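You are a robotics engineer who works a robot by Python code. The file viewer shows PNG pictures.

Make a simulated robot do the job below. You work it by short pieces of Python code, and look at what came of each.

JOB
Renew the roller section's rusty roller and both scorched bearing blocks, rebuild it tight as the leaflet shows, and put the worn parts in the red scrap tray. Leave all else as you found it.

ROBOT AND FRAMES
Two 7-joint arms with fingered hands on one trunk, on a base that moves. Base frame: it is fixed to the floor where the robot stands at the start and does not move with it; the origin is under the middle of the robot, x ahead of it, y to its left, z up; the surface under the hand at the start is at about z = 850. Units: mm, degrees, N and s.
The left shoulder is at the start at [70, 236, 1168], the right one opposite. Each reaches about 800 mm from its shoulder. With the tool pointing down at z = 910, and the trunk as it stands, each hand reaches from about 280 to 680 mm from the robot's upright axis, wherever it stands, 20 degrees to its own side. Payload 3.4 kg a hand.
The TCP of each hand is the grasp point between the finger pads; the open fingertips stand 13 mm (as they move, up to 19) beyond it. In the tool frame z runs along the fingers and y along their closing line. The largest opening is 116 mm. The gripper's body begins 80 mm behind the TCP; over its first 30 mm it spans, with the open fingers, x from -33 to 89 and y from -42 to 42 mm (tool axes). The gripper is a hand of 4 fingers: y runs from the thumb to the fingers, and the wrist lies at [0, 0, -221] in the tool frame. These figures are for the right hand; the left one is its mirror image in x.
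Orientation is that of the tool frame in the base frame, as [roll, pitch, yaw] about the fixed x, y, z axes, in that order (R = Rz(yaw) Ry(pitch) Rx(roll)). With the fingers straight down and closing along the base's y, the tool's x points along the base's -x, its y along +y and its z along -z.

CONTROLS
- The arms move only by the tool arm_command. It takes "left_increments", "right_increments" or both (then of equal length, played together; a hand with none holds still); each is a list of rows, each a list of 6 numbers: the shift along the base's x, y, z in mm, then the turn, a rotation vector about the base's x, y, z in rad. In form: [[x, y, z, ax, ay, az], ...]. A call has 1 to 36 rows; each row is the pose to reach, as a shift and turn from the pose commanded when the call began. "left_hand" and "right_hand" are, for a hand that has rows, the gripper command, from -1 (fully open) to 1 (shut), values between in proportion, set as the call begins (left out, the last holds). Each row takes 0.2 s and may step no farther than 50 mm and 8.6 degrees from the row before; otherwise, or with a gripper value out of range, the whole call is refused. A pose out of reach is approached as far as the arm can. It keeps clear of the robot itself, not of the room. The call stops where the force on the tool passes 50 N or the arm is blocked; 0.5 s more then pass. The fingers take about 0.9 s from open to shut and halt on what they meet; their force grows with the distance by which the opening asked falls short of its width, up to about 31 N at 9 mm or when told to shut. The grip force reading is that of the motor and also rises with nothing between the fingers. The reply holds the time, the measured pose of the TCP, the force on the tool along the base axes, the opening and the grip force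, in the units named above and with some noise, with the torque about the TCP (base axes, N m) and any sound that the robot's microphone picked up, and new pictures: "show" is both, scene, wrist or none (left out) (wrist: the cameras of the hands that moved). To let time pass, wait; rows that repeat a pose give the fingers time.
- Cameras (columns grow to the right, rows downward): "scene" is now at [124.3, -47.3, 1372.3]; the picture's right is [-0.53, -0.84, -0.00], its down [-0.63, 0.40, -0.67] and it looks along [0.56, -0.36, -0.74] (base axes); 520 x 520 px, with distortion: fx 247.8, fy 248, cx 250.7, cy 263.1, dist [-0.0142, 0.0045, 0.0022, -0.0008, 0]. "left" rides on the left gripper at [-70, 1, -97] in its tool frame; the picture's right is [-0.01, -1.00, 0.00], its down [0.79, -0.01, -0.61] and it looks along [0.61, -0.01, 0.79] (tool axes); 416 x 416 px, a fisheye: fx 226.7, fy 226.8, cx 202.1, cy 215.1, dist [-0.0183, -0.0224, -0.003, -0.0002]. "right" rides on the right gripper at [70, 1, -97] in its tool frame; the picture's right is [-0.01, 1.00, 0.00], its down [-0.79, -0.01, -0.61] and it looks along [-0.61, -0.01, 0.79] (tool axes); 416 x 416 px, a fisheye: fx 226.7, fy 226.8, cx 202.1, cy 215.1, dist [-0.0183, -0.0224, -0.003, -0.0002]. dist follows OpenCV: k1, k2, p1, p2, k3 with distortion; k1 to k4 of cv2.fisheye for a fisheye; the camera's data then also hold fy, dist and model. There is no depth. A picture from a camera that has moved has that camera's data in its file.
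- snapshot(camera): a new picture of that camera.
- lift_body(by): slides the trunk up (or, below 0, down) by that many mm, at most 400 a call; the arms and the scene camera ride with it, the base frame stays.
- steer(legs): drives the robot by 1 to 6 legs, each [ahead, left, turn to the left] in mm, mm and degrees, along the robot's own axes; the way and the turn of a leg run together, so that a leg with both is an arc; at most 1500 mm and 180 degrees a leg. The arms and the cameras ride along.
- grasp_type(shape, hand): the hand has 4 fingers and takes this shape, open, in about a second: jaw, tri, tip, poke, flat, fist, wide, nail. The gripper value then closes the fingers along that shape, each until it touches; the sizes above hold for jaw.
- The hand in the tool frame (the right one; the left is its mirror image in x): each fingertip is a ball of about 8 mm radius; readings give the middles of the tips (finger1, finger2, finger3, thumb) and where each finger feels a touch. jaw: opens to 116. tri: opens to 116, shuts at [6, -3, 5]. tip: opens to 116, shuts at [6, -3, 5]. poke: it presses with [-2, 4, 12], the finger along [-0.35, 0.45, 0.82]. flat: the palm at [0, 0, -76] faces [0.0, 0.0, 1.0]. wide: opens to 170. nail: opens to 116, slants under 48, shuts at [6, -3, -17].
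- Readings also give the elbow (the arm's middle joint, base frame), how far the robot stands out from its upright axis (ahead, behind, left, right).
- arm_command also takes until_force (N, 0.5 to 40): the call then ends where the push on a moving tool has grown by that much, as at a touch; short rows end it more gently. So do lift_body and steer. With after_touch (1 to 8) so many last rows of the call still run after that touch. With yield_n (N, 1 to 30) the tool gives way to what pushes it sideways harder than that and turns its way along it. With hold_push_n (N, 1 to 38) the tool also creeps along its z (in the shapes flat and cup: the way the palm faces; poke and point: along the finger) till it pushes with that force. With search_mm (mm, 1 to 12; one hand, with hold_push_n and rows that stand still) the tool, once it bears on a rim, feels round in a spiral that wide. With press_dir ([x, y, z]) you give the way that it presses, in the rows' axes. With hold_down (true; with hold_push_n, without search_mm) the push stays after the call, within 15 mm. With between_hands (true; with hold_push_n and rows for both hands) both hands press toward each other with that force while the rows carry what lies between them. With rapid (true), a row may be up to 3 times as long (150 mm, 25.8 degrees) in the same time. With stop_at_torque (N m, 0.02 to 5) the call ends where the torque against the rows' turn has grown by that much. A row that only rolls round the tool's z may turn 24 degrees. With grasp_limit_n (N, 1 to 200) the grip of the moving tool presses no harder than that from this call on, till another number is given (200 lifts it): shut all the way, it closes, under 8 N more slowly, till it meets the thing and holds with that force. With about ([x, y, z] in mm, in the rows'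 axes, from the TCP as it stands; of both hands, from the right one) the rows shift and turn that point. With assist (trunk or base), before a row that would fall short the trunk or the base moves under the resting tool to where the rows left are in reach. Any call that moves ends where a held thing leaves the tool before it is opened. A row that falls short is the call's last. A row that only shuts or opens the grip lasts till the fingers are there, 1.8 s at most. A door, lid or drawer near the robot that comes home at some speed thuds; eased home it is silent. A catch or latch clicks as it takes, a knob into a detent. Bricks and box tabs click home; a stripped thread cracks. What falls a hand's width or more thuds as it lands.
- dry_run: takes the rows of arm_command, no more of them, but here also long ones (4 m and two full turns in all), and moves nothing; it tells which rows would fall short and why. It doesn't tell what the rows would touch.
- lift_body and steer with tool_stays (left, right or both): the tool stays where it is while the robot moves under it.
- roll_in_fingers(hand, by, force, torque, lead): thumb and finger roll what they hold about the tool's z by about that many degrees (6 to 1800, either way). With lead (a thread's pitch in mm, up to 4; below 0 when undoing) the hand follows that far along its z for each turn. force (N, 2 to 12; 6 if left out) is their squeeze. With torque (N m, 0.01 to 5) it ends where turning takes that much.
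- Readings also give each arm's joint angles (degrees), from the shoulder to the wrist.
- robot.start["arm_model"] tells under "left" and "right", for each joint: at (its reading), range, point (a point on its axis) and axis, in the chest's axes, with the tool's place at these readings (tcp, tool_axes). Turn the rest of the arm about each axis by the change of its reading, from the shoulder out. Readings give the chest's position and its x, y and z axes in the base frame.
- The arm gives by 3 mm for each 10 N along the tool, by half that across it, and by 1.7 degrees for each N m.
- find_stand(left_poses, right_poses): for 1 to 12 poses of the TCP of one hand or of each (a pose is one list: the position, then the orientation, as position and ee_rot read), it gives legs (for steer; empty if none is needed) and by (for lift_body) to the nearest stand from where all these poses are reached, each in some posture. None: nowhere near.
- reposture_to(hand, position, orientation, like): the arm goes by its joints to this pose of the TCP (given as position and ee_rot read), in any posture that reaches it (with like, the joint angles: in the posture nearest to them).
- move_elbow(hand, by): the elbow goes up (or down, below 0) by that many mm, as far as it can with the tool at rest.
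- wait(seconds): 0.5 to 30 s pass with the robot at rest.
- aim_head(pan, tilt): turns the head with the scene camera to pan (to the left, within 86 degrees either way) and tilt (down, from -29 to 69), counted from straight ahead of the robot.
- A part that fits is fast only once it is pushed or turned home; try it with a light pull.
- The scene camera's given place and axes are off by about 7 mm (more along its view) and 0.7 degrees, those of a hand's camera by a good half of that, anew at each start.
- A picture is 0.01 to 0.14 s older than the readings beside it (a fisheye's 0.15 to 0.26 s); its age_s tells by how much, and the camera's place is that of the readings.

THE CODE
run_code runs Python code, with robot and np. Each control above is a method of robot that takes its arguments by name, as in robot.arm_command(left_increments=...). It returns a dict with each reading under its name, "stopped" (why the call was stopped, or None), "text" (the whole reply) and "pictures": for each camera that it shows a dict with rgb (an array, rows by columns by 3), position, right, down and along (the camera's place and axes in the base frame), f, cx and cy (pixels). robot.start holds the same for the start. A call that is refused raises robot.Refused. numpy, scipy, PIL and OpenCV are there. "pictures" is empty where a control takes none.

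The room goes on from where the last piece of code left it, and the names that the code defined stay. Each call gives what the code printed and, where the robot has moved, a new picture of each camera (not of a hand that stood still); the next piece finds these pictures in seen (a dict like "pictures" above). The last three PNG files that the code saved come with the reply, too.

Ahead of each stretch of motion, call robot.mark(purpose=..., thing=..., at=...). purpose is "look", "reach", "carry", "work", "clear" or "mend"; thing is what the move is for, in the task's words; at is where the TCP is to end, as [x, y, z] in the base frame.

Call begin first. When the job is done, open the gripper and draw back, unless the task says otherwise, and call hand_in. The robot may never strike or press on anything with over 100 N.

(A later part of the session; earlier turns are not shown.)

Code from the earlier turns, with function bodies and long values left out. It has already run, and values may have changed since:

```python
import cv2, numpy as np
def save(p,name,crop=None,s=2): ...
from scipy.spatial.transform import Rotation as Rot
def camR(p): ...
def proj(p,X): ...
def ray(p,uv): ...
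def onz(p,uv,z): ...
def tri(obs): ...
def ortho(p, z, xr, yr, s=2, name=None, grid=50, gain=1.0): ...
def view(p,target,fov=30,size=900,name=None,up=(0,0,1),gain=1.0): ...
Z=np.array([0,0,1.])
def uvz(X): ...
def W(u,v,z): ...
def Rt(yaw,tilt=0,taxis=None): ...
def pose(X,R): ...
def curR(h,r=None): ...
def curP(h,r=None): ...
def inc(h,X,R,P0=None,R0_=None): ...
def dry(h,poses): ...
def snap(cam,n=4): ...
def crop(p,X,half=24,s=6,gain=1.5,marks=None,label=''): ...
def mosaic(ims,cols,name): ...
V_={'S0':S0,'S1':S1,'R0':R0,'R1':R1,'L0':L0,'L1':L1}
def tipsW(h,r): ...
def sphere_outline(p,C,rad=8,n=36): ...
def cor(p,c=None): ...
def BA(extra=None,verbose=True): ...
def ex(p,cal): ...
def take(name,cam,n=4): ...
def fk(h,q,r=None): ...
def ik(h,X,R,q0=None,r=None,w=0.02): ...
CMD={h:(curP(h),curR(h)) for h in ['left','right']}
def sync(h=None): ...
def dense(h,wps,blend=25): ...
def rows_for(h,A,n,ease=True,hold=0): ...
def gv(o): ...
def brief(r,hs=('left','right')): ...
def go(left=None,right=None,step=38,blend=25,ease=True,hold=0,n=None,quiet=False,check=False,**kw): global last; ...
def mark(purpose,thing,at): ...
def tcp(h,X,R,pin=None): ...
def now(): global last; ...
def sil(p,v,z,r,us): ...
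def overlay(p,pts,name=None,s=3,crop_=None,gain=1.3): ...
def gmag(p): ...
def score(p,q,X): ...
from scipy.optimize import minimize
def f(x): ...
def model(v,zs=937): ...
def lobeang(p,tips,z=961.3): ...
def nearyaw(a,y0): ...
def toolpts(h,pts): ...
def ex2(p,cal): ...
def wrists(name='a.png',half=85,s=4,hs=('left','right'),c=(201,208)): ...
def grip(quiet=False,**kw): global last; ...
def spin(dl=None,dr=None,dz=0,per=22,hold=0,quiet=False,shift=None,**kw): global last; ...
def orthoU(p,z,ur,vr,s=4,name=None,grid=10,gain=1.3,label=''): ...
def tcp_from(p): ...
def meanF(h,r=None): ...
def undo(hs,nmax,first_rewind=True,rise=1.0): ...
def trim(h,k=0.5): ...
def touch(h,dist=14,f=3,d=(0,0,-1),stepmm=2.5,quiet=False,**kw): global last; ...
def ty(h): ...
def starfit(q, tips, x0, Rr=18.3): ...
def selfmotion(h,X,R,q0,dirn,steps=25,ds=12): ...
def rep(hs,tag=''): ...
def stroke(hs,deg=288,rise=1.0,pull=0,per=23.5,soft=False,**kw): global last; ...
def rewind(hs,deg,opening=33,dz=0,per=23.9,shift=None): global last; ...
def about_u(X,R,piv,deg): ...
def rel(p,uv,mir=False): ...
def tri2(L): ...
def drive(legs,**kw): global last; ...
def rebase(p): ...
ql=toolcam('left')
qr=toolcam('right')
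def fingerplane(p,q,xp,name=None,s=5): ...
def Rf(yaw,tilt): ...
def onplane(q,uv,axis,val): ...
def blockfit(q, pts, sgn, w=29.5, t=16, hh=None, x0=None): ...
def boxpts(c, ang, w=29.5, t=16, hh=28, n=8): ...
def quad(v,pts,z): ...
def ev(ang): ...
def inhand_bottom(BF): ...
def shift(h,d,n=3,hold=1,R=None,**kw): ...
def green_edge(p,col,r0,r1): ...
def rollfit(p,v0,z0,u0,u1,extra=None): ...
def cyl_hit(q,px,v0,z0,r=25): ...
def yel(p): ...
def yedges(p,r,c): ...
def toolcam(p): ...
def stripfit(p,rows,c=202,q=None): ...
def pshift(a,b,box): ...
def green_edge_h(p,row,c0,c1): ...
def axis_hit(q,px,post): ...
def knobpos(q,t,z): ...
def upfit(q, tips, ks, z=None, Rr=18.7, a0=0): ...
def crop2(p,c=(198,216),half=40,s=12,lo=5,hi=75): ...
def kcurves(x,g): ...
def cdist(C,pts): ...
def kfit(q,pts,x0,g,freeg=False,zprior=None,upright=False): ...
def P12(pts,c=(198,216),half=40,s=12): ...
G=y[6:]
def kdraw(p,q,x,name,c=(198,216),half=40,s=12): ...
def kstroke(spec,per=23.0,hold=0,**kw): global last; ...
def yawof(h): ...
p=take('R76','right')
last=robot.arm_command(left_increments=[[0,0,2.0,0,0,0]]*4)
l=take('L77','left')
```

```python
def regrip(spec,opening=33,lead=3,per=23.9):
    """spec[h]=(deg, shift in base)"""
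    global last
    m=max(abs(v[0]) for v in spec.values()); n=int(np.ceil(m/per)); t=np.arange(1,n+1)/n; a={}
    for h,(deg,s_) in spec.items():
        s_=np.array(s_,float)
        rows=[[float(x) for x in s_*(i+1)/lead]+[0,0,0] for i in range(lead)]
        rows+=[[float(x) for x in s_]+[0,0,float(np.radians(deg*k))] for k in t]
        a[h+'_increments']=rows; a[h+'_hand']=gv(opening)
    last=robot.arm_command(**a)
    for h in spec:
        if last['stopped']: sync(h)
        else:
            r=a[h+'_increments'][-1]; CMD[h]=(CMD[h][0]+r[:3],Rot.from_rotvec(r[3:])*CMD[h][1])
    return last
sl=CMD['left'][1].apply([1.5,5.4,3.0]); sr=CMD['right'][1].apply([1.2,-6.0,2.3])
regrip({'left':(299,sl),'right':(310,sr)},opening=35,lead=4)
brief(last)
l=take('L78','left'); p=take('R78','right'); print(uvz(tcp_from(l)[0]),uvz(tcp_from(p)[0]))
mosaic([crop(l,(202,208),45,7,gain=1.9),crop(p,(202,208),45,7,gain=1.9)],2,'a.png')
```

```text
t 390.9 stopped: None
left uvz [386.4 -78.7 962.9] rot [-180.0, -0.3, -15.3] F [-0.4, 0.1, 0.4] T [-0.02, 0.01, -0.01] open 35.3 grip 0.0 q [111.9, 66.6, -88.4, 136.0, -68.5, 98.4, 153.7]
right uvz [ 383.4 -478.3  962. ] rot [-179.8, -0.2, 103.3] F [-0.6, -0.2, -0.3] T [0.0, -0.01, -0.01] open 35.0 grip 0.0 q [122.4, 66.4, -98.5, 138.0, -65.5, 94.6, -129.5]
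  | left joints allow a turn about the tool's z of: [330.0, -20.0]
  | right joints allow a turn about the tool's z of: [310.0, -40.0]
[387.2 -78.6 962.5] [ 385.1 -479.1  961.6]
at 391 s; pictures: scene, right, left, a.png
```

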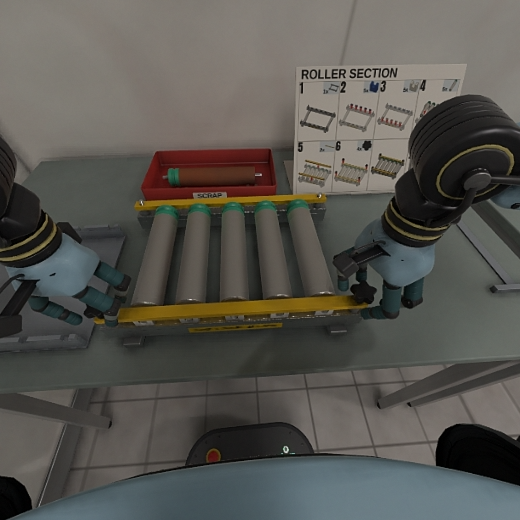

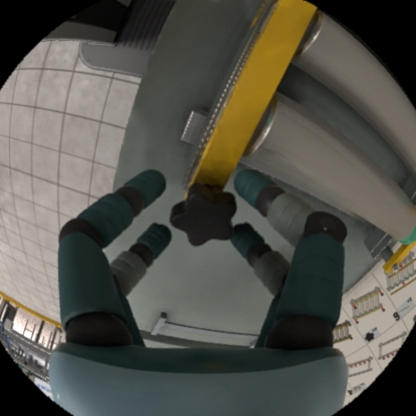

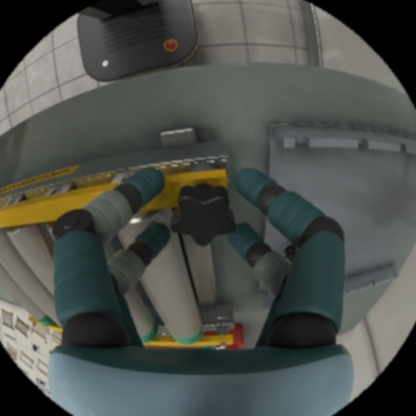

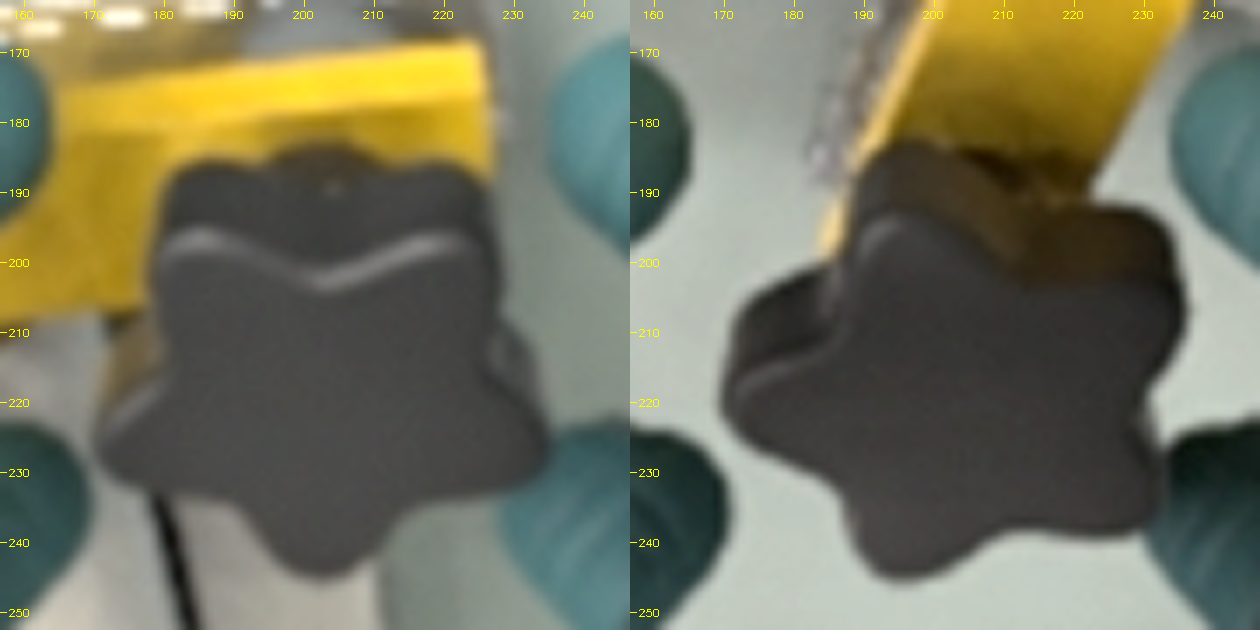

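```python
print('L',upfit(ql,[(202.7,245.2),(235,228),(225,196.5),(181,195.7),(170,227.7)],range(5),z=-2.5),upfit(ql,[(202.7,245.2),(235,228),(225,196.5),(181,195.7),(170,227.7)],range(5)))
tr=[(194.5,245.3),(231.5,236.5),(235,205),(193.5,193),(169.8,220)]
print('R',upfit(qr,tr,range(5),z=-2.5),upfit(qr,tr,range(5)))
print(stripfit(V_['R78'],[60],c=262) if False else '')
```

```text
L (array([ 0.5, -1.2, -2.5]), np.float64(0.1), np.float64(0.6)) (array([ 1.2, -1.2, -1.6]), np.float64(0.1), np.float64(0.4))
R (array([ 0.7,  2.2, -2.5]), np.float64(-17.2), np.float64(0.8)) (array([ 0.1,  2.2, -1.7]), np.float64(-17.2), np.float64(0.7))
at 391 s; pictures: none, as the robot has not moved
```

```python
sl=CMD['left'][1].apply([0.6,-1.0,0.4]); sr=CMD['right'][1].apply([0.4,2.0,0.4])
go(left=[(CMD['left'][0]+sl,CMD['left'][1])],right=[(CMD['right'][0]+sr,Rot.from_rotvec([0,0,np.radians(17.2)])*CMD['right'][1])],n=3,ease=False,quiet=True)
def turn(hs,deg=-288,tq=0.35,g=10,lim=10,per=23.5,dogrip=True):
    global last
    if dogrip: grip(quiet=True,grasp_limit_n=lim,**{h+'_hand':gv(g) for h in hs})
    print('grip',[(h,last[h+'_opening'],last[h+'_grasp_force'],meanF(h).round(1)) for h in hs])
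    y0={h:yawof(h) for h in hs}
    stroke(hs,deg,rise=deg/360*1.25,per=per,stop_at_torque=tq)
    for h in hs:
        if last['stopped']: sync(h)
        else: CMD[h]=(CMD[h][0]+Z*deg/360*1.25,Rot.from_rotvec([0,0,np.radians(deg)])*CMD[h][1])
    rep(hs); print('turned',{h:round((y0[h]-yawof(h))%360,1) for h in hs})
turn(('left','right'))
l=take('L79','left'); p=take('R79','right'); print(uvz(tcp_from(l)[0]),uvz(tcp_from(p)[0]))
mosaic([crop(l,(202,208),45,7,gain=1.9),crop(p,(202,208),45,7,gain=1.9)],2,'a.png')
```

```text
grip [('left', 18.5, 9.8, array([-2. ,  0.2,  0.1])), ('right', 19.5, 7.4, array([ 0.1, -0.6, -0.3]))]
 left F [-0.5  0.8  0.5] Tz 0.05 uvz [387.6 -79.7 960.1] open 18.7 y [16.0, 11.4, -10.4, -16.0] stop None []
 right F [-2.2 -1.9 -0.1] Tz 0.08 uvz [ 386.7 -476.9  958.7] open 18.5 y [9.0, 16.4, -16.1, -12.2] stop None []
turned {'left': np.float64(287.6), 'right': np.float64(288.2)}
[389.4 -78.4 957.6] [ 387.3 -475.6  959. ]
at 397 s; pictures: scene, right, left, a.png
```

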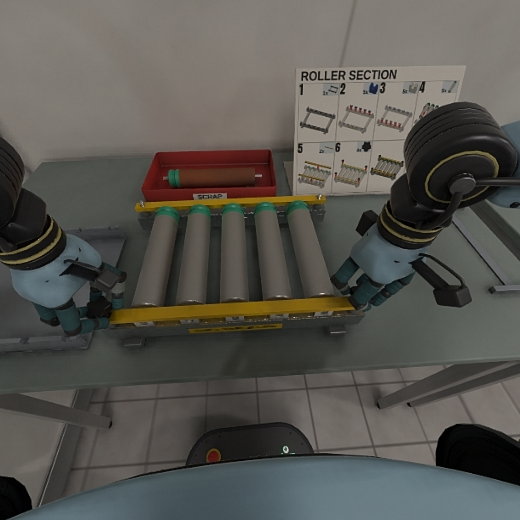

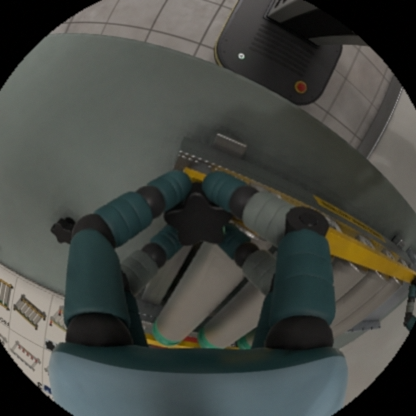

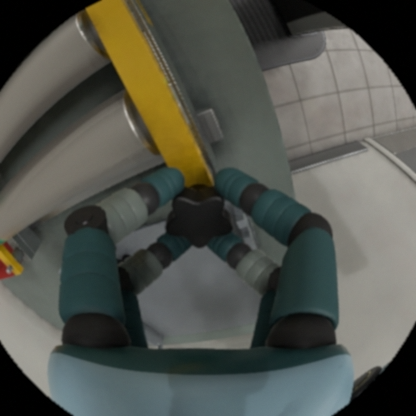

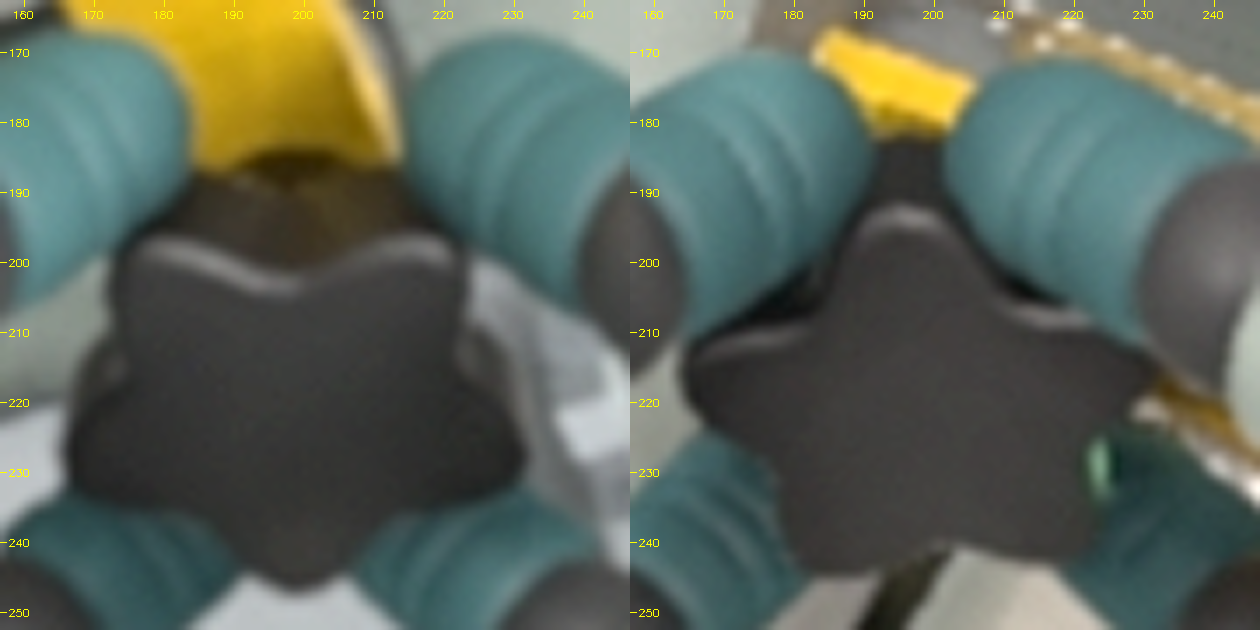

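```python
from scipy.ndimage import map_coordinates, gaussian_filter
def autoknob(p,z=-2.5,R0=None,span=(-3,0,3),show=False):
    q=toolcam(p); g=gaussian_filter(np.log(p['rgb'].astype(float).mean(2)+8),0.7)
    th=np.linspace(0,2*np.pi,90,endpoint=False); sx=-1 if p['cam']=='left' else 1   # camera side along tool x
    def sc(x):
        tot=0
        an=th; r=G[0]+G[1]*np.cos(5*(an-np.radians(x[2]))); 
        far=np.cos(an)*sx<-0.05; near=np.cos(an)*sx>0.25
        for m,zz in ((far,z),(near,z+G[2])):
            P_=lambda rr: proj(q,np.c_[x[0]+rr[m]*np.cos(an[m]),x[1]+rr[m]*np.sin(an[m]),np.full(m.sum(),zz)])
            a,b=P_(r-0.9),P_(r+0.9)
            d=map_coordinates(g,[b[:,1],b[:,0]],order=1)-map_coordinates(g,[a[:,1],a[:,0]],order=1)
            tot+=np.tanh(np.clip(d,-0.1,None)/0.25).sum()
        return -tot/70
    c=sorted(([sc([a,b,k]),a,b,k] for a in span for b in span for k in range(0,72,6)))[:6]
    b=min((minimize(sc,s[1:],method='Nelder-Mead',options=dict(initial_simplex=np.array(s[1:],float)+np.vstack([np.zeros(3),np.diag([1,1,4])]),xatol=.05,fatol=1e-3)) for s in c),key=lambda s:s.fun)
    return np.r_[b.x[:2],(b.x[2]+36)%72-36].round(1),round(-b.fun,2)
for k in ('L78','R78','L68','R68'): print(k,autoknob(V_[k]))
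regrip({'left':(288,[0,0,0]),'right':(288,[0,0,0])},opening=35,lead=2)
l=take('L80','left'); p=take('R80','right'); print(uvz(tcp_from(l)[0]),uvz(tcp_from(p)[0]),autoknob(l),autoknob(p))
mosaic([crop(l,(202,208),45,7,gain=1.9),crop(p,(202,208),45,7,gain=1.9)],2,'a.png')
```

```text
L78 (array([ 1. , -1.2,  0.4]), np.float64(0.79))
R78 (array([  0.7,   2.2, -15.1]), np.float64(0.95))
L68 (array([-0.3,  0.8,  0.6]), np.float64(0.75))
R68 (array([ 1. , -0.1, 35.9]), np.float64(0.69))
[389.  -77.8 961.4] [ 387.5 -477.1  959.2] (array([ 0.1, -0.3, -1.9]), np.float64(0.68)) (array([-0.9, -1.1, -5.8]), np.float64(0.93))
at 401 s; pictures: scene, right, left, a.png
```

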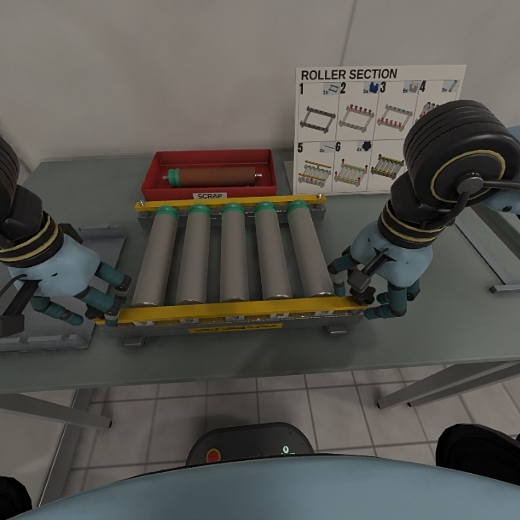

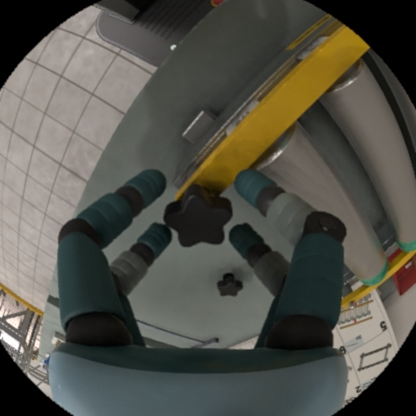

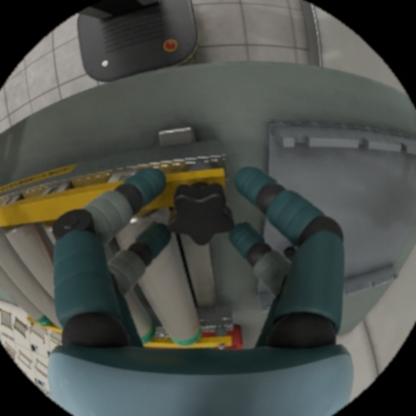

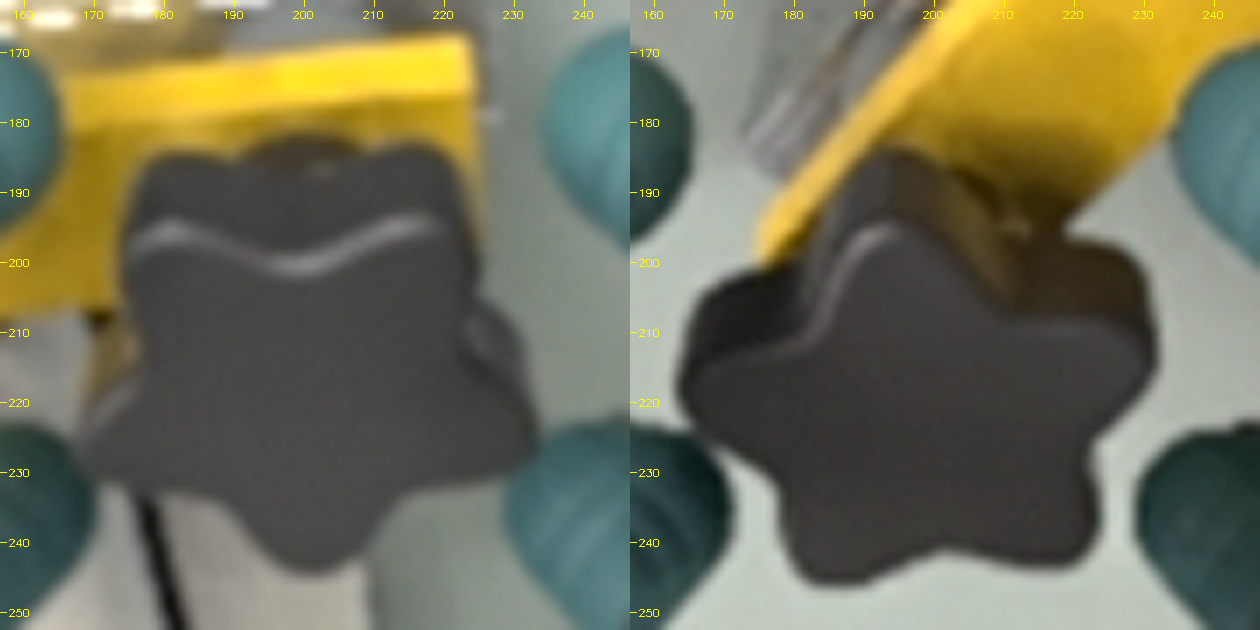

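```python
def cycle(hs,tag):
    turn(hs)
    if last['stopped']: return False
    regrip({h:(288,[0,0,0]) for h in hs},opening=35,lead=2)
    ok=True
    for h in hs:
        p=take(h[0].upper()+tag,h); k=autoknob(p); print(h,uvz(tcp_from(p)[0]),k)
        if np.hypot(*k[0][:2])>2.6 or abs((k[0][2]+18)%36-18)>10 or k[1]<0.5: ok=False
    return ok
ok=cycle(('left','right'),'81')
if ok: ok=cycle(('left','right'),'82')
print(ok); wrists(half=45,s=7)
```

```text
grip [('left', 14.3, 10.0, array([-0.8,  1.4, -0. ])), ('right', 19.8, 9.9, array([-0.2, -1.6, -0.2]))]
 left F [-3.  -1.3 -0.9] Tz 0.05 uvz [388.2 -78.9 958.1] open 13.8 y [14.3, 10.4, -11.2, -11.3] stop None []
 right F [ 0.2 -1.9 -0.3] Tz 0.05 uvz [ 385.7 -477.   957.9] open 19.6 y [8.0, 17.7, -16.5, -13.5] stop None []
turned {'left': np.float64(288.3), 'right': np.float64(287.7)}
left [390.9 -77.9 959.1] (array([ 1. , -0.2, -1.7]), np.float64(0.68))
right [ 387.7 -476.6  959.9] (array([ -0.1,  -1. , -10.8]), np.float64(0.91))
False
at 411 s; pictures: scene, a.png
```

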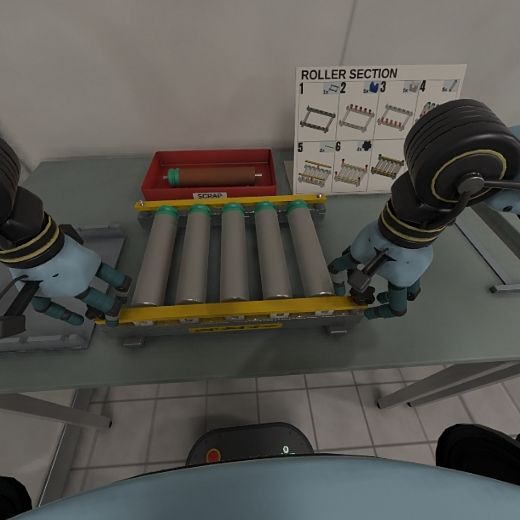

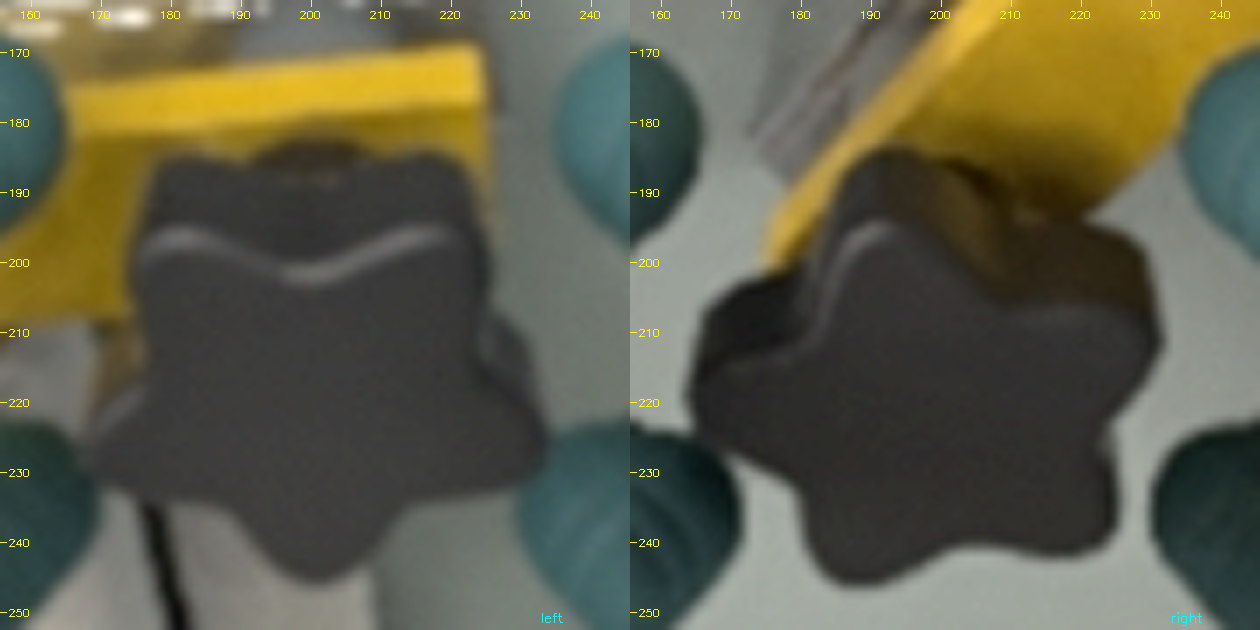

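```python
TOT={'left':863,'right':850}
def turn2(degs,tq=0.35,g=10,lim=10,per=23.5,dogrip=True):
    global last
    hs=list(degs)
    if dogrip: grip(quiet=True,grasp_limit_n=lim,**{h+'_hand':gv(g) for h in hs})
    print('grip',[(h,last[h+'_opening'],last[h+'_grasp_force'],meanF(h).round(1)) for h in hs])
    y0={h:yawof(h) for h in hs}; n=int(np.ceil(max(abs(d) for d in degs.values())/per)); t=np.arange(1,n+1)/n
    last=robot.arm_command(**{h+'_increments':[[0,0,float(d/360*1.25*k),0,0,float(np.radians(d*k))] for k in t] for h,d in degs.items()},stop_at_torque=tq)
    for h,d in degs.items():
        if last['stopped']: sync(h)
        else: CMD[h]=(CMD[h][0]+Z*d/360*1.25,Rot.from_rotvec([0,0,np.radians(d)])*CMD[h][1])
        TOT[h]+=((y0[h]-yawof(h))+20)%360-20
    rep(hs); print('total',{h:round(TOT[h]) for h in hs},'yaw',{h:round(yawof(h),1) for h in hs})
KN={'left':np.array([1,-.2,-1.7]),'right':np.array([-.1,-1,-10.8])}
def cycle(hs,tag,lag={'left':1,'right':4}):
    degs={h:-(288+lag[h]+float(np.clip(-((KN[h][2]+18)%36-18)-2,-8,8))) for h in hs}
    turn2(degs)
    if last['stopped']: return False
    regrip({h:(-degs[h],[0,0,0]) for h in hs},opening=35,lead=2)
    ok=True
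    for h in hs:
        p=take(h[0].upper()+tag,h); k=autoknob(p); KN[h]=k[0]; print(h,uvz(tcp_from(p)[0]),k)
        if np.hypot(*k[0][:2])>2.6 or abs((k[0][2]+18)%36-18)>12 or k[1]<0.5: ok=False
    return ok
ok=cycle(('left','right'),'82')
if ok: ok=cycle(('left','right'),'83')
print(ok); wrists(half=45,s=7)
```

```text
grip [('left', 14.0, 10.1, array([-1. ,  1.1,  0.1])), ('right', 16.0, 9.8, array([ 0.3, -1.3, -0.1]))]
 left F [ 0.  -2.5 -1.8] Tz 0.04 uvz [388.5 -78.7 958.6] open 13.9 y [15.9, 11.1, -11.7, -14.2] stop None []
 right F [-4.  -2.8  1.8] Tz 0.05 uvz [ 385.1 -476.6  956.9] open 16.7 y [7.0, 16.1, -15.3, -13.0] stop None []
total {'left': 1151, 'right': 1150} yaw {'left': np.float64(56.4), 'right': np.float64(-179.7)}
left [390.  -77.1 959.9] (array([-0.8,  0.5, -2.3]), np.float64(0.7))
right [ 388.6 -476.4  958.5] (array([-0.8, -0.9,  1.3]), np.float64(0.94))
grip [('left', 16.8, 7.8, array([-1.1, -0. , -0.2])), ('right', 19.8, 9.6, array([ 0.2, -0.5, -0.2]))]
 left F [-3.5 -2.9  0.3] Tz 0.05 uvz [387.4 -77.5 959.2] open 15.4 y [15.4, 11.9, -11.2, -13.1] stop None []
 right F [ 0.5 -3.6 -0.6] Tz 0.05 uvz [ 386.2 -475.7  956.2] open 20.6 y [9.2, 14.3, -17.1, -12.3] stop None []
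total {'left': 1441, 'right': 1439} yaw {'left': np.float64(55.0), 'right': np.float64(-167.9)}
left [390.6 -76.2 958.3] (array([-0.8,  1.1, -1. ]), np.float64(0.67))
right [ 388.4 -476.9  958.4] (array([-0. , -0.7, -3.5]), np.float64(0.98))
True
at 433 s; pictures: scene, a.png
```

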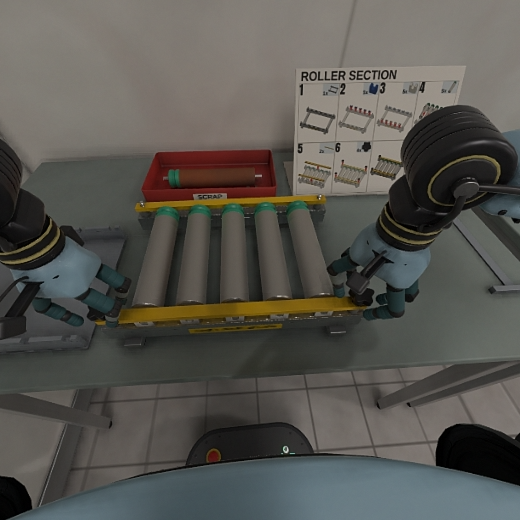

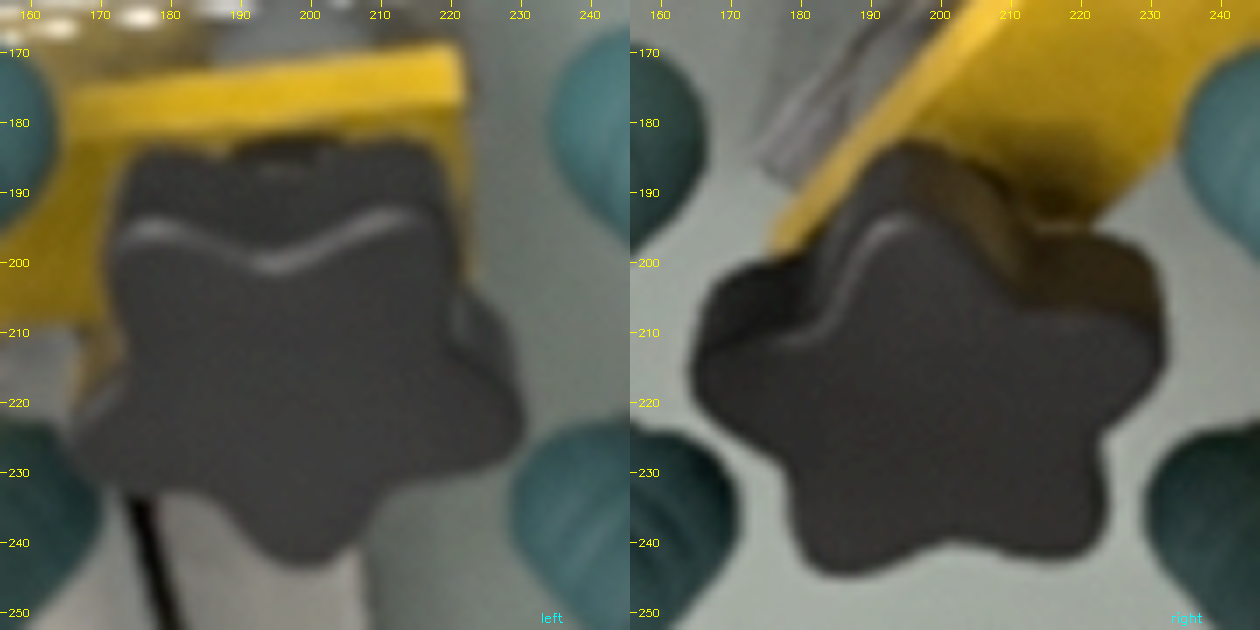

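```python
turn2({'left':-290,'right':-293},tq=0.22,per=17,lim=14,g=9)
brief(last)
wrists(half=45,s=7)
```

```text
grip [('left', 12.8, 14.0, array([-1.3,  0.3,  0.1])), ('right', 14.3, 10.0, array([ 0.1, -1.1,  0.2]))]
 left F [ 3.4 -1.  -0.3] Tz -0.05 uvz [391.2 -76.5 958.3] open 11.7 y [11.8, 10.0, -11.2, -11.2] stop stopped in row 8 (left hand): the torque grew by the amount asked; the commanded pose is now the measured one []
 right F [1.8 2.3 0.9] Tz -0.09 uvz [ 387.1 -473.4  956.3] open 11.3 y [2.3, 10.8, -9.0, -10.0] stop stopped in row 8 (left hand): the torque grew by the amount asked; the commanded pose is now the measured one []
total {'left': 1548, 'right': 1548} yaw {'left': np.float64(-123.3), 'right': np.float64(11.5)}
t 436.6 stopped: stopped in row 8 (left hand): the torque grew by the amount asked; the commanded pose is now the measured one
left uvz [391.2 -76.5 958.3] rot [-179.6, -0.1, -123.3] F [3.4, -1.0, -0.3] T [-0.02, -0.04, -0.05] open 11.7 grip 8.1 q [102.4, 66.8, -80.5, 136.0, -71.7, 100.4, 46.0]
right uvz [ 387.1 -473.4  956.3] rot [-179.8, 0.1, 11.5] F [1.8, 2.3, 0.9] T [0.01, -0.06, -0.09] open 11.3 grip 13.9 q [122.1, 65.9, -100.1, 138.4, -66.9, 93.0, -37.3]
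  | left_touch: [[-13.8, 11.0, 3.6], [13.8, 8.6, 1.4], [15.4, -5.8, 2.9], [-14.8, -7.7, 3.8]]
  | right_touch: [[15.1, 5.1, -2.0], [-14.2, 13.1, 0.6], [-17.2, -3.7, 2.6], [16.4, -5.5, 2.6]]
  | left joints allow a turn about the tool's z of: [220.0, -130.0]
  | right joints allow a turn about the tool's z of: [210.0, -130.0]
  | stopped in row 8 (left hand): the torque grew by the amount asked; the commanded pose is now the measured one
at 437 s; pictures: scene, right, left, a.png
```

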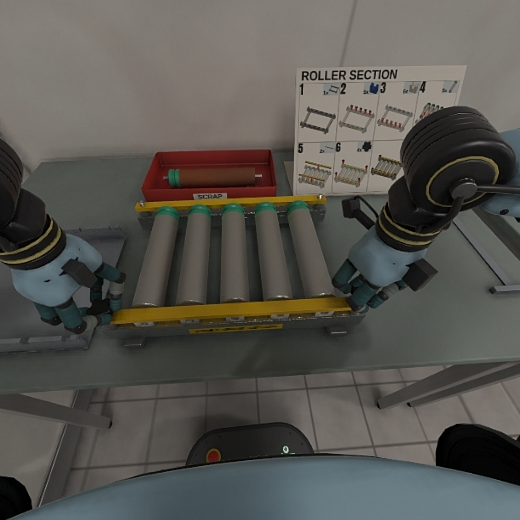

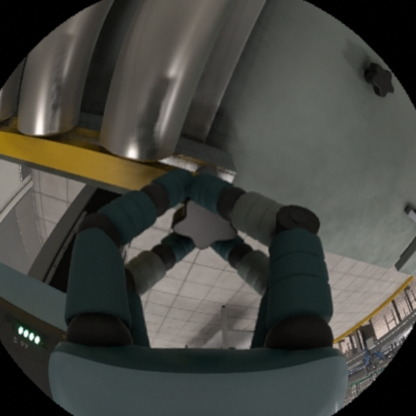

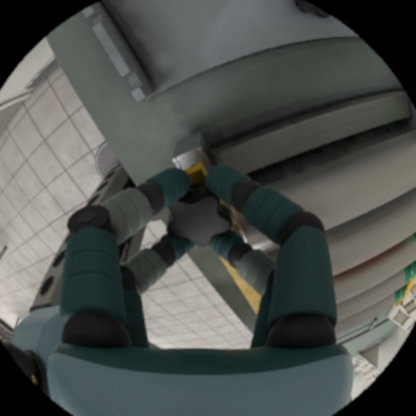

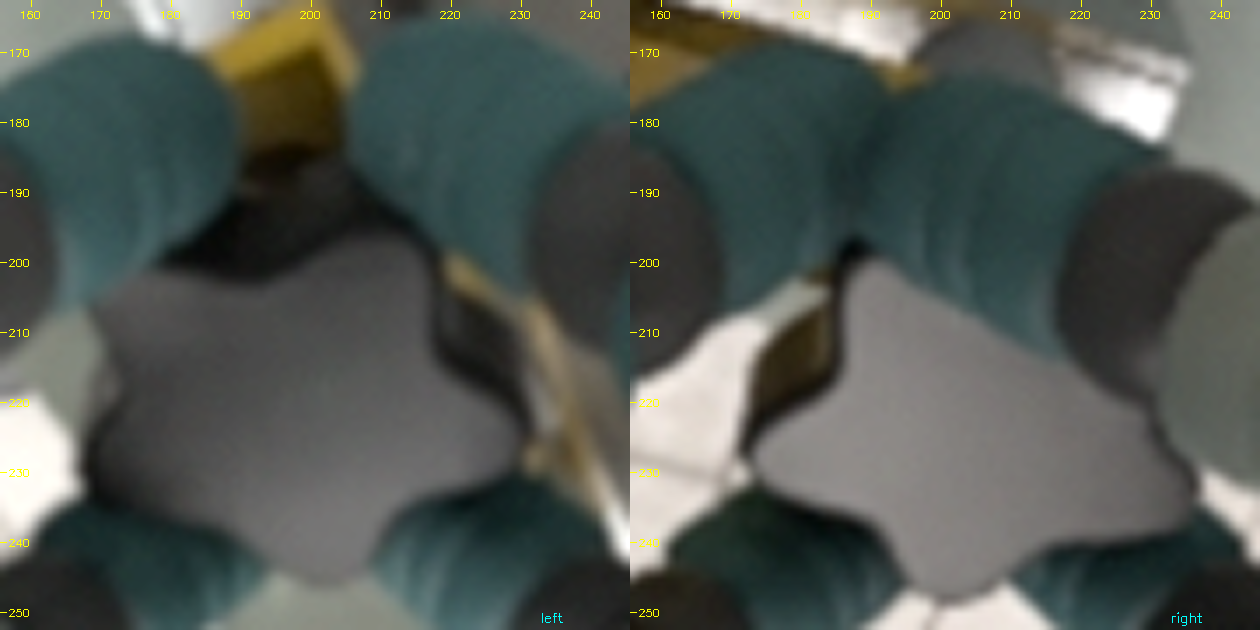

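```python
def snd(): return [x for x in last['text'].split('\n') if 'sound' in x or 'hear' in x or 'crack' in x or 'click' in x]
last=robot.arm_command(left_increments=[[0.7,-0.2,0,0,0,0]]*3,right_increments=[[0.4,0.6,0,0,0,0]]*3,left_hand=1,right_hand=1,grasp_limit_n=200)
brief(last); print(last['left_fingertips'],last['right_fingertips'])
l=take('L85','left'); p=take('R85','right')
mosaic([crop(l,(202,208),45,7,gain=1.9),crop(p,(202,208),45,7,gain=1.9)],2,'a.png')
```

```text
t 437.4 stopped: None
left uvz [391.7 -77.  956.8] rot [180.0, -0.3, -123.3] F [4.2, -0.9, 0.1] T [-0.01, 0.2, -0.15] open 10.7 grip 31.1 q [102.1, 66.5, -80.7, 135.5, -71.6, 100.4, 45.7]
right uvz [ 386.2 -473.9  955.6] rot [-179.8, 0.3, 11.7] F [-1.3, 0.4, -0.2] T [-0.08, 0.04, -0.04] open 10.4 grip 31.3 q [121.9, 65.5, -100.1, 138.3, -66.9, 93.0, -37.3]
  | left_mean force: [3.8, -0.57, -0.03]
  | left_touch: [[-15.5, 2.5, 2.1], [15.9, 8.4, 1.6], [16.3, -5.7, 2.4], [-17.1, -5.4, 2.7]]
  | right_mean force: [-1.71, 0.9, 0.18]
  | right_touch: [-, [-15.6, 8.3, 0.6], [-17.0, -4.2, 2.0], [16.8, -4.8, 1.9]]
  | left joints allow a turn about the tool's z of: [220.0, -130.0]
  | right joints allow a turn about the tool's z of: [210.0, -130.0]
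[[-19.0, 0.2, -1.5], [19.0, 8.7, 3.2], [19.1, -8.9, 1.5], [-19.9, -7.8, 2.3]] [[18.6, 0.8, -0.6], [-18.6, 8.6, 3.0], [-18.6, -7.5, 1.3], [19.6, -8.3, 2.0]]
at 437 s; pictures: scene, a.png
```

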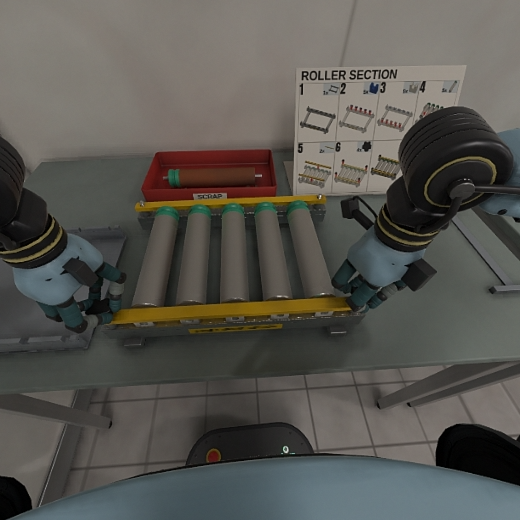

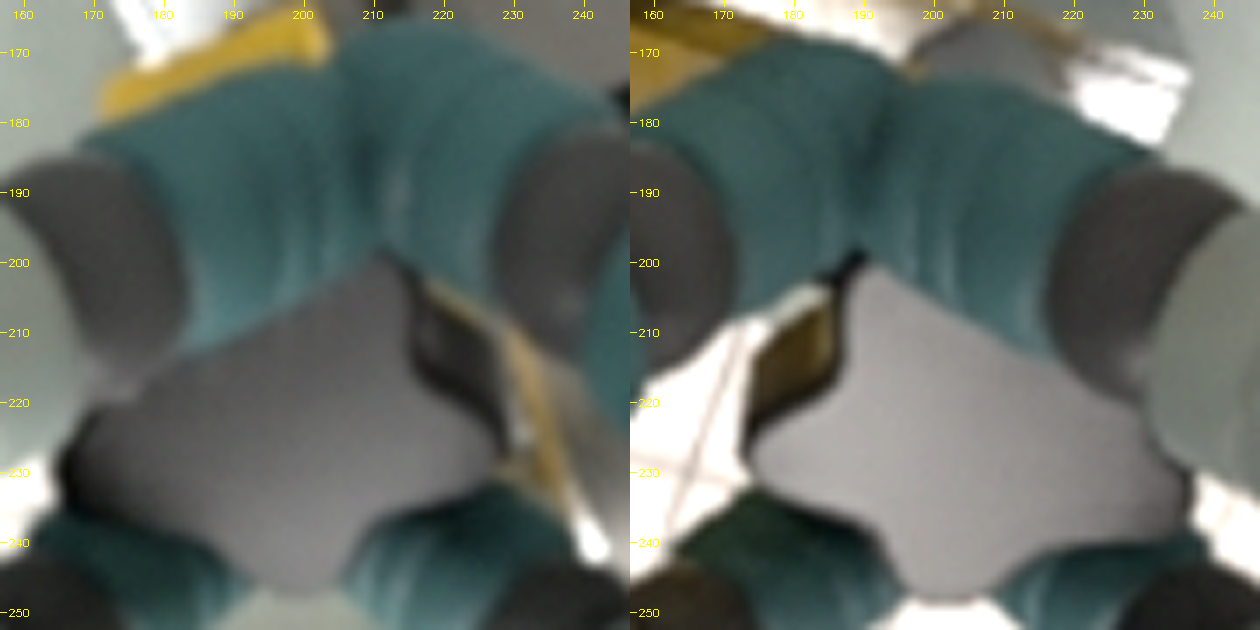

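```python
def tighten(hs,deg,tq,per=3,hold=0):
    global last
    y0={h:yawof(h) for h in hs}; n=int(np.ceil(abs(deg)/per)); t=np.arange(1,n+1)/n
    rows=[[0,0,float(deg/360*1.25*k),0,0,float(np.radians(deg*k))] for k in t]
    last=robot.arm_command(**{h+'_increments':rows+[rows[-1]]*hold for h in hs},stop_at_torque=tq)
    for h in hs: sync(h); TOT[h]+=((y0[h]-yawof(h))+20)%360-20
    for h in hs: print(h,'turned',round(((y0[h]-yawof(h))+20)%360-20,1),'yaw',round(yawof(h),1),'T',last[h+'_torque'],'F',meanF(h),'open',last[h+'_opening'],[t[1] for t in last[h+'_fingertips']])
    print(last['stopped'],snd())
tighten(('left','right'),-30,0.6,hold=1)
l=take('L86','left'); p=take('R86','right')
mosaic([crop(l,(202,208),45,7,gain=1.9),crop(p,(202,208),45,7,gain=1.9)],2,'a.png')
```

```text
left turned 28.5 yaw -151.8 T [-0.07, 0.23, 0.54] F [-1.5 -7.3  1.2] open 9.5 [1.0, 7.9, -8.9, -5.9]
right turned 28.9 yaw -17.2 T [-0.15, 0.35, 0.57] F [9.  0.3 1.8] open 9.9 [0.4, 10.0, -7.1, -9.3]
None []
at 442 s; pictures: scene, right, left, a.png
```

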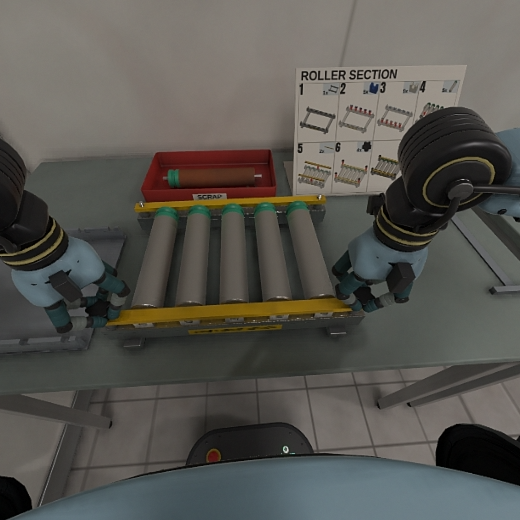

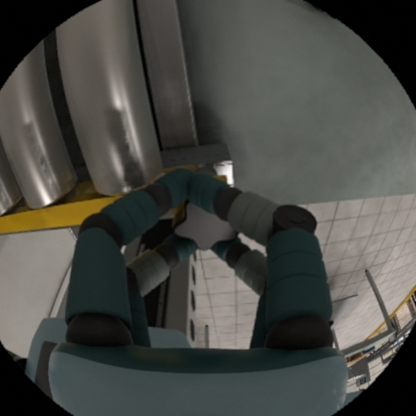

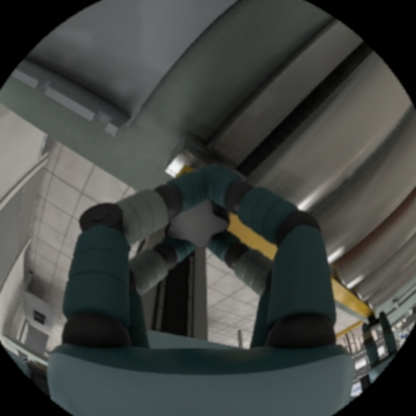

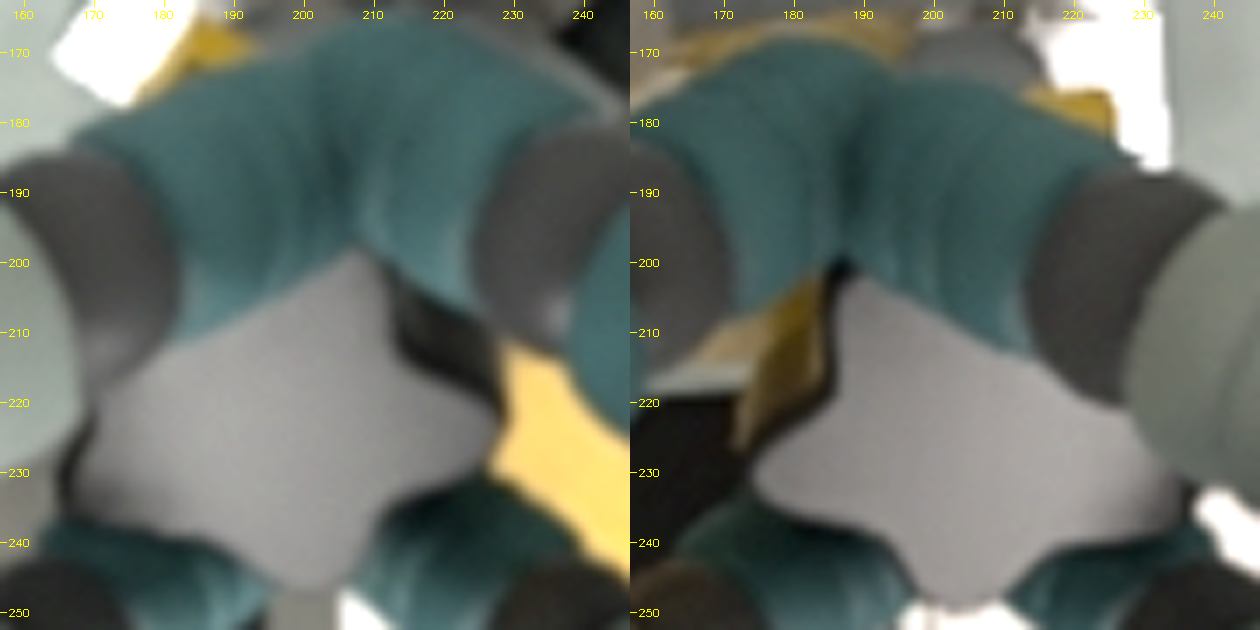

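```python
def tighten(hs,deg,tq,per=3,hold=0,relief=0.13):
    global last
    y0={h:yawof(h) for h in hs}; n=int(np.ceil(abs(deg)/per)); t=np.arange(1,n+1)/n; a={}
    for h in hs:
        F=meanF(h)*relief
        rows=[[float(F[0]*min(1,k*n/3)),float(F[1]*min(1,k*n/3)),float(deg/360*1.25*k),0,0,float(np.radians(deg*k))] for k in t]
        a[h+'_increments']=rows+[rows[-1]]*hold
    last=robot.arm_command(**a,stop_at_torque=tq)
    for h in hs: sync(h); TOT[h]+=((y0[h]-yawof(h))+20)%360-20
    for h in hs: print(h,'turned',round(((y0[h]-yawof(h))+20)%360-20,1),'yaw',round(yawof(h),1),'T',last[h+'_torque'],'F',meanF(h),'open',last[h+'_opening'],[t[1] for t in last[h+'_fingertips']])
    print(last['stopped'],snd())
tighten(('left','right'),-24,0.4,hold=1)
l=take('L87','left'); p=take('R87','right')
mosaic([crop(l,(202,208),45,7,gain=1.9),crop(p,(202,208),45,7,gain=1.9)],2,'a.png')
```

```text
left turned 24.1 yaw -175.9 T [0.0, 0.18, 0.69] F [-4.5 -6.   0.1] open 9.3 [2.0, 7.9, -10.4, -6.0]
right turned 23.4 yaw -40.6 T [-0.02, 0.39, 0.66] F [ 7.1 -1.7 -0.5] open 9.8 [-1.2, 10.9, -7.1, -9.3]
None []
at 444 s; pictures: scene, right, left, a.png
```

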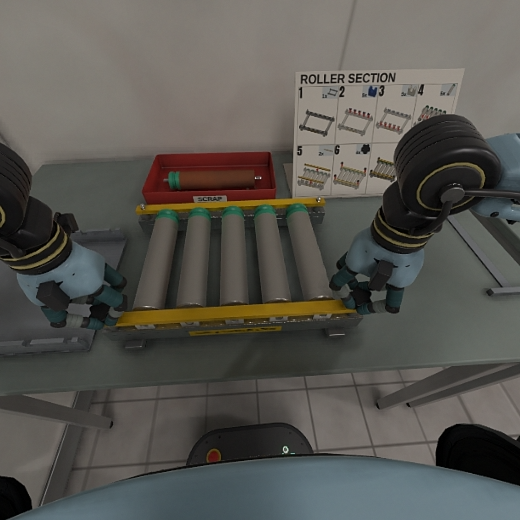

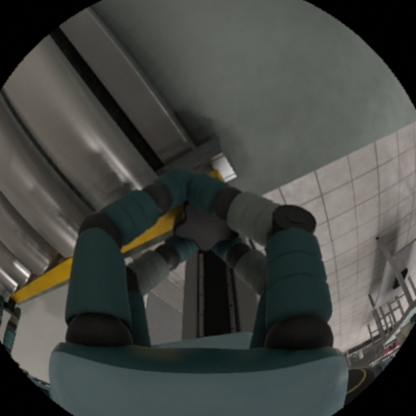

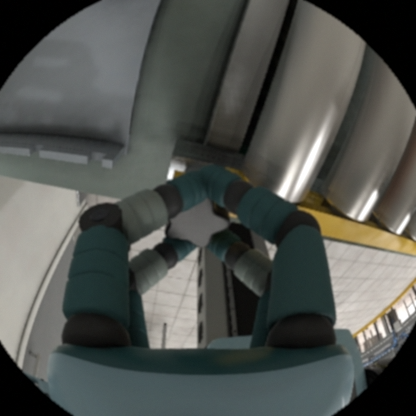

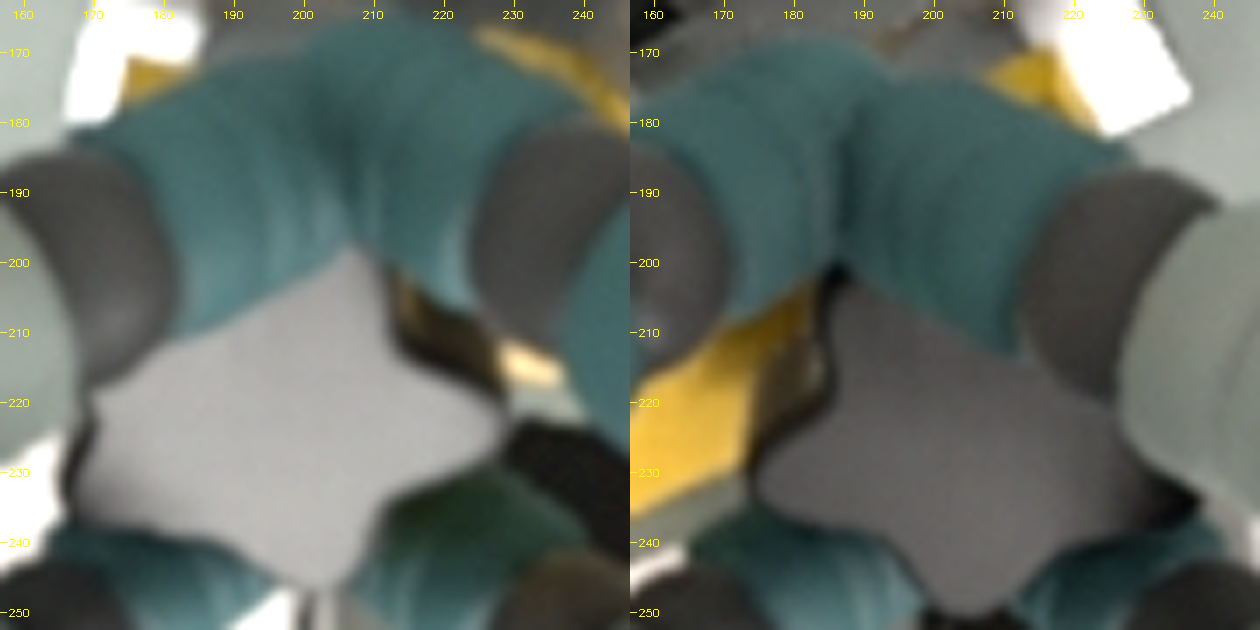

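```python
mark('clear','near star knobs',CMD['right'][0]+40*Z)
grip(left_hand=gv(36),right_hand=gv(36))
l=take('L88','left'); p=take('R88','right'); print(uvz(tcp_from(l)[0]),uvz(tcp_from(p)[0]),autoknob(l),autoknob(p),yawof('left'),yawof('right'))
mosaic([crop(l,(202,208),45,7,gain=1.9),crop(p,(202,208),45,7,gain=1.9)],2,'a.png')
for h,pp in (('left',l),('right',p)): CMD[h]=((curP(h)+tcp_from(pp)[0])/2,curR(h))
yl=yawof('left')%360; yr=yawof('right')%360
pathL=[(CMD['left'][0]+40*Z,Rt(yl)),(W(460,-30,1000),Rt(yl+75)),(W(535,20,975),Rt(335)),(W(542.7,25,945),Rt(348.8)),(W(542.7,25,917),Rt(348.8))]
pathR=[(CMD['right'][0]+40*Z,Rt(yr)),(W(455,-545,995),Rt(yr+55)),(W(533,-600,970),Rt(433)),(W(540.6,-606,940),Rt(444.8)),(W(540.6,-606,912),Rt(444.8))]
go(left=pathL,right=pathR,check=True)
```

```text
t 446.7 stopped: None
left uvz [393.6 -91.6 958.6] rot [-179.5, -0.5, -175.5] F [5.6, -38.0, 1.0] T [0.11, 0.04, -0.17] open 34.9 grip 0.1 q [96.0, 65.4, -75.9, 136.0, -73.5, 100.7, -5.0]
right uvz [ 390.9 -479.5  955.1] rot [179.5, 1.3, -39.8] F [0.5, -0.3, -0.8] T [0.02, 0.0, 0.0] open 38.3 grip 0.1 q [123.1, 64.1, -103.2, 137.5, -67.1, 91.6, 13.9]
  | left_mean force: [2.21, -21.41, 1.2]
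  | left_touch: [[-12.2, 24.9, -4.1], [14.8, 26.8, 0.6], -, -]
  | right_mean force: [5.92, 5.59, 0.67]
  | left joints allow a turn about the tool's z of: [160.0, -180.0]
  | right joints allow a turn about the tool's z of: [160.0, -190.0]
[393.9 -94.2 958.1] [ 388.9 -480.4  955.1] (array([-2.8, -4.2, 12.4]), np.float64(0.25)) (array([ 0.3, -3.2, -6.2]), np.float64(0.42)) -175.5 -39.79999999999999
28 rows: ['every row is in reach']
at 447 s; pictures: scene, right, left, a.png
```

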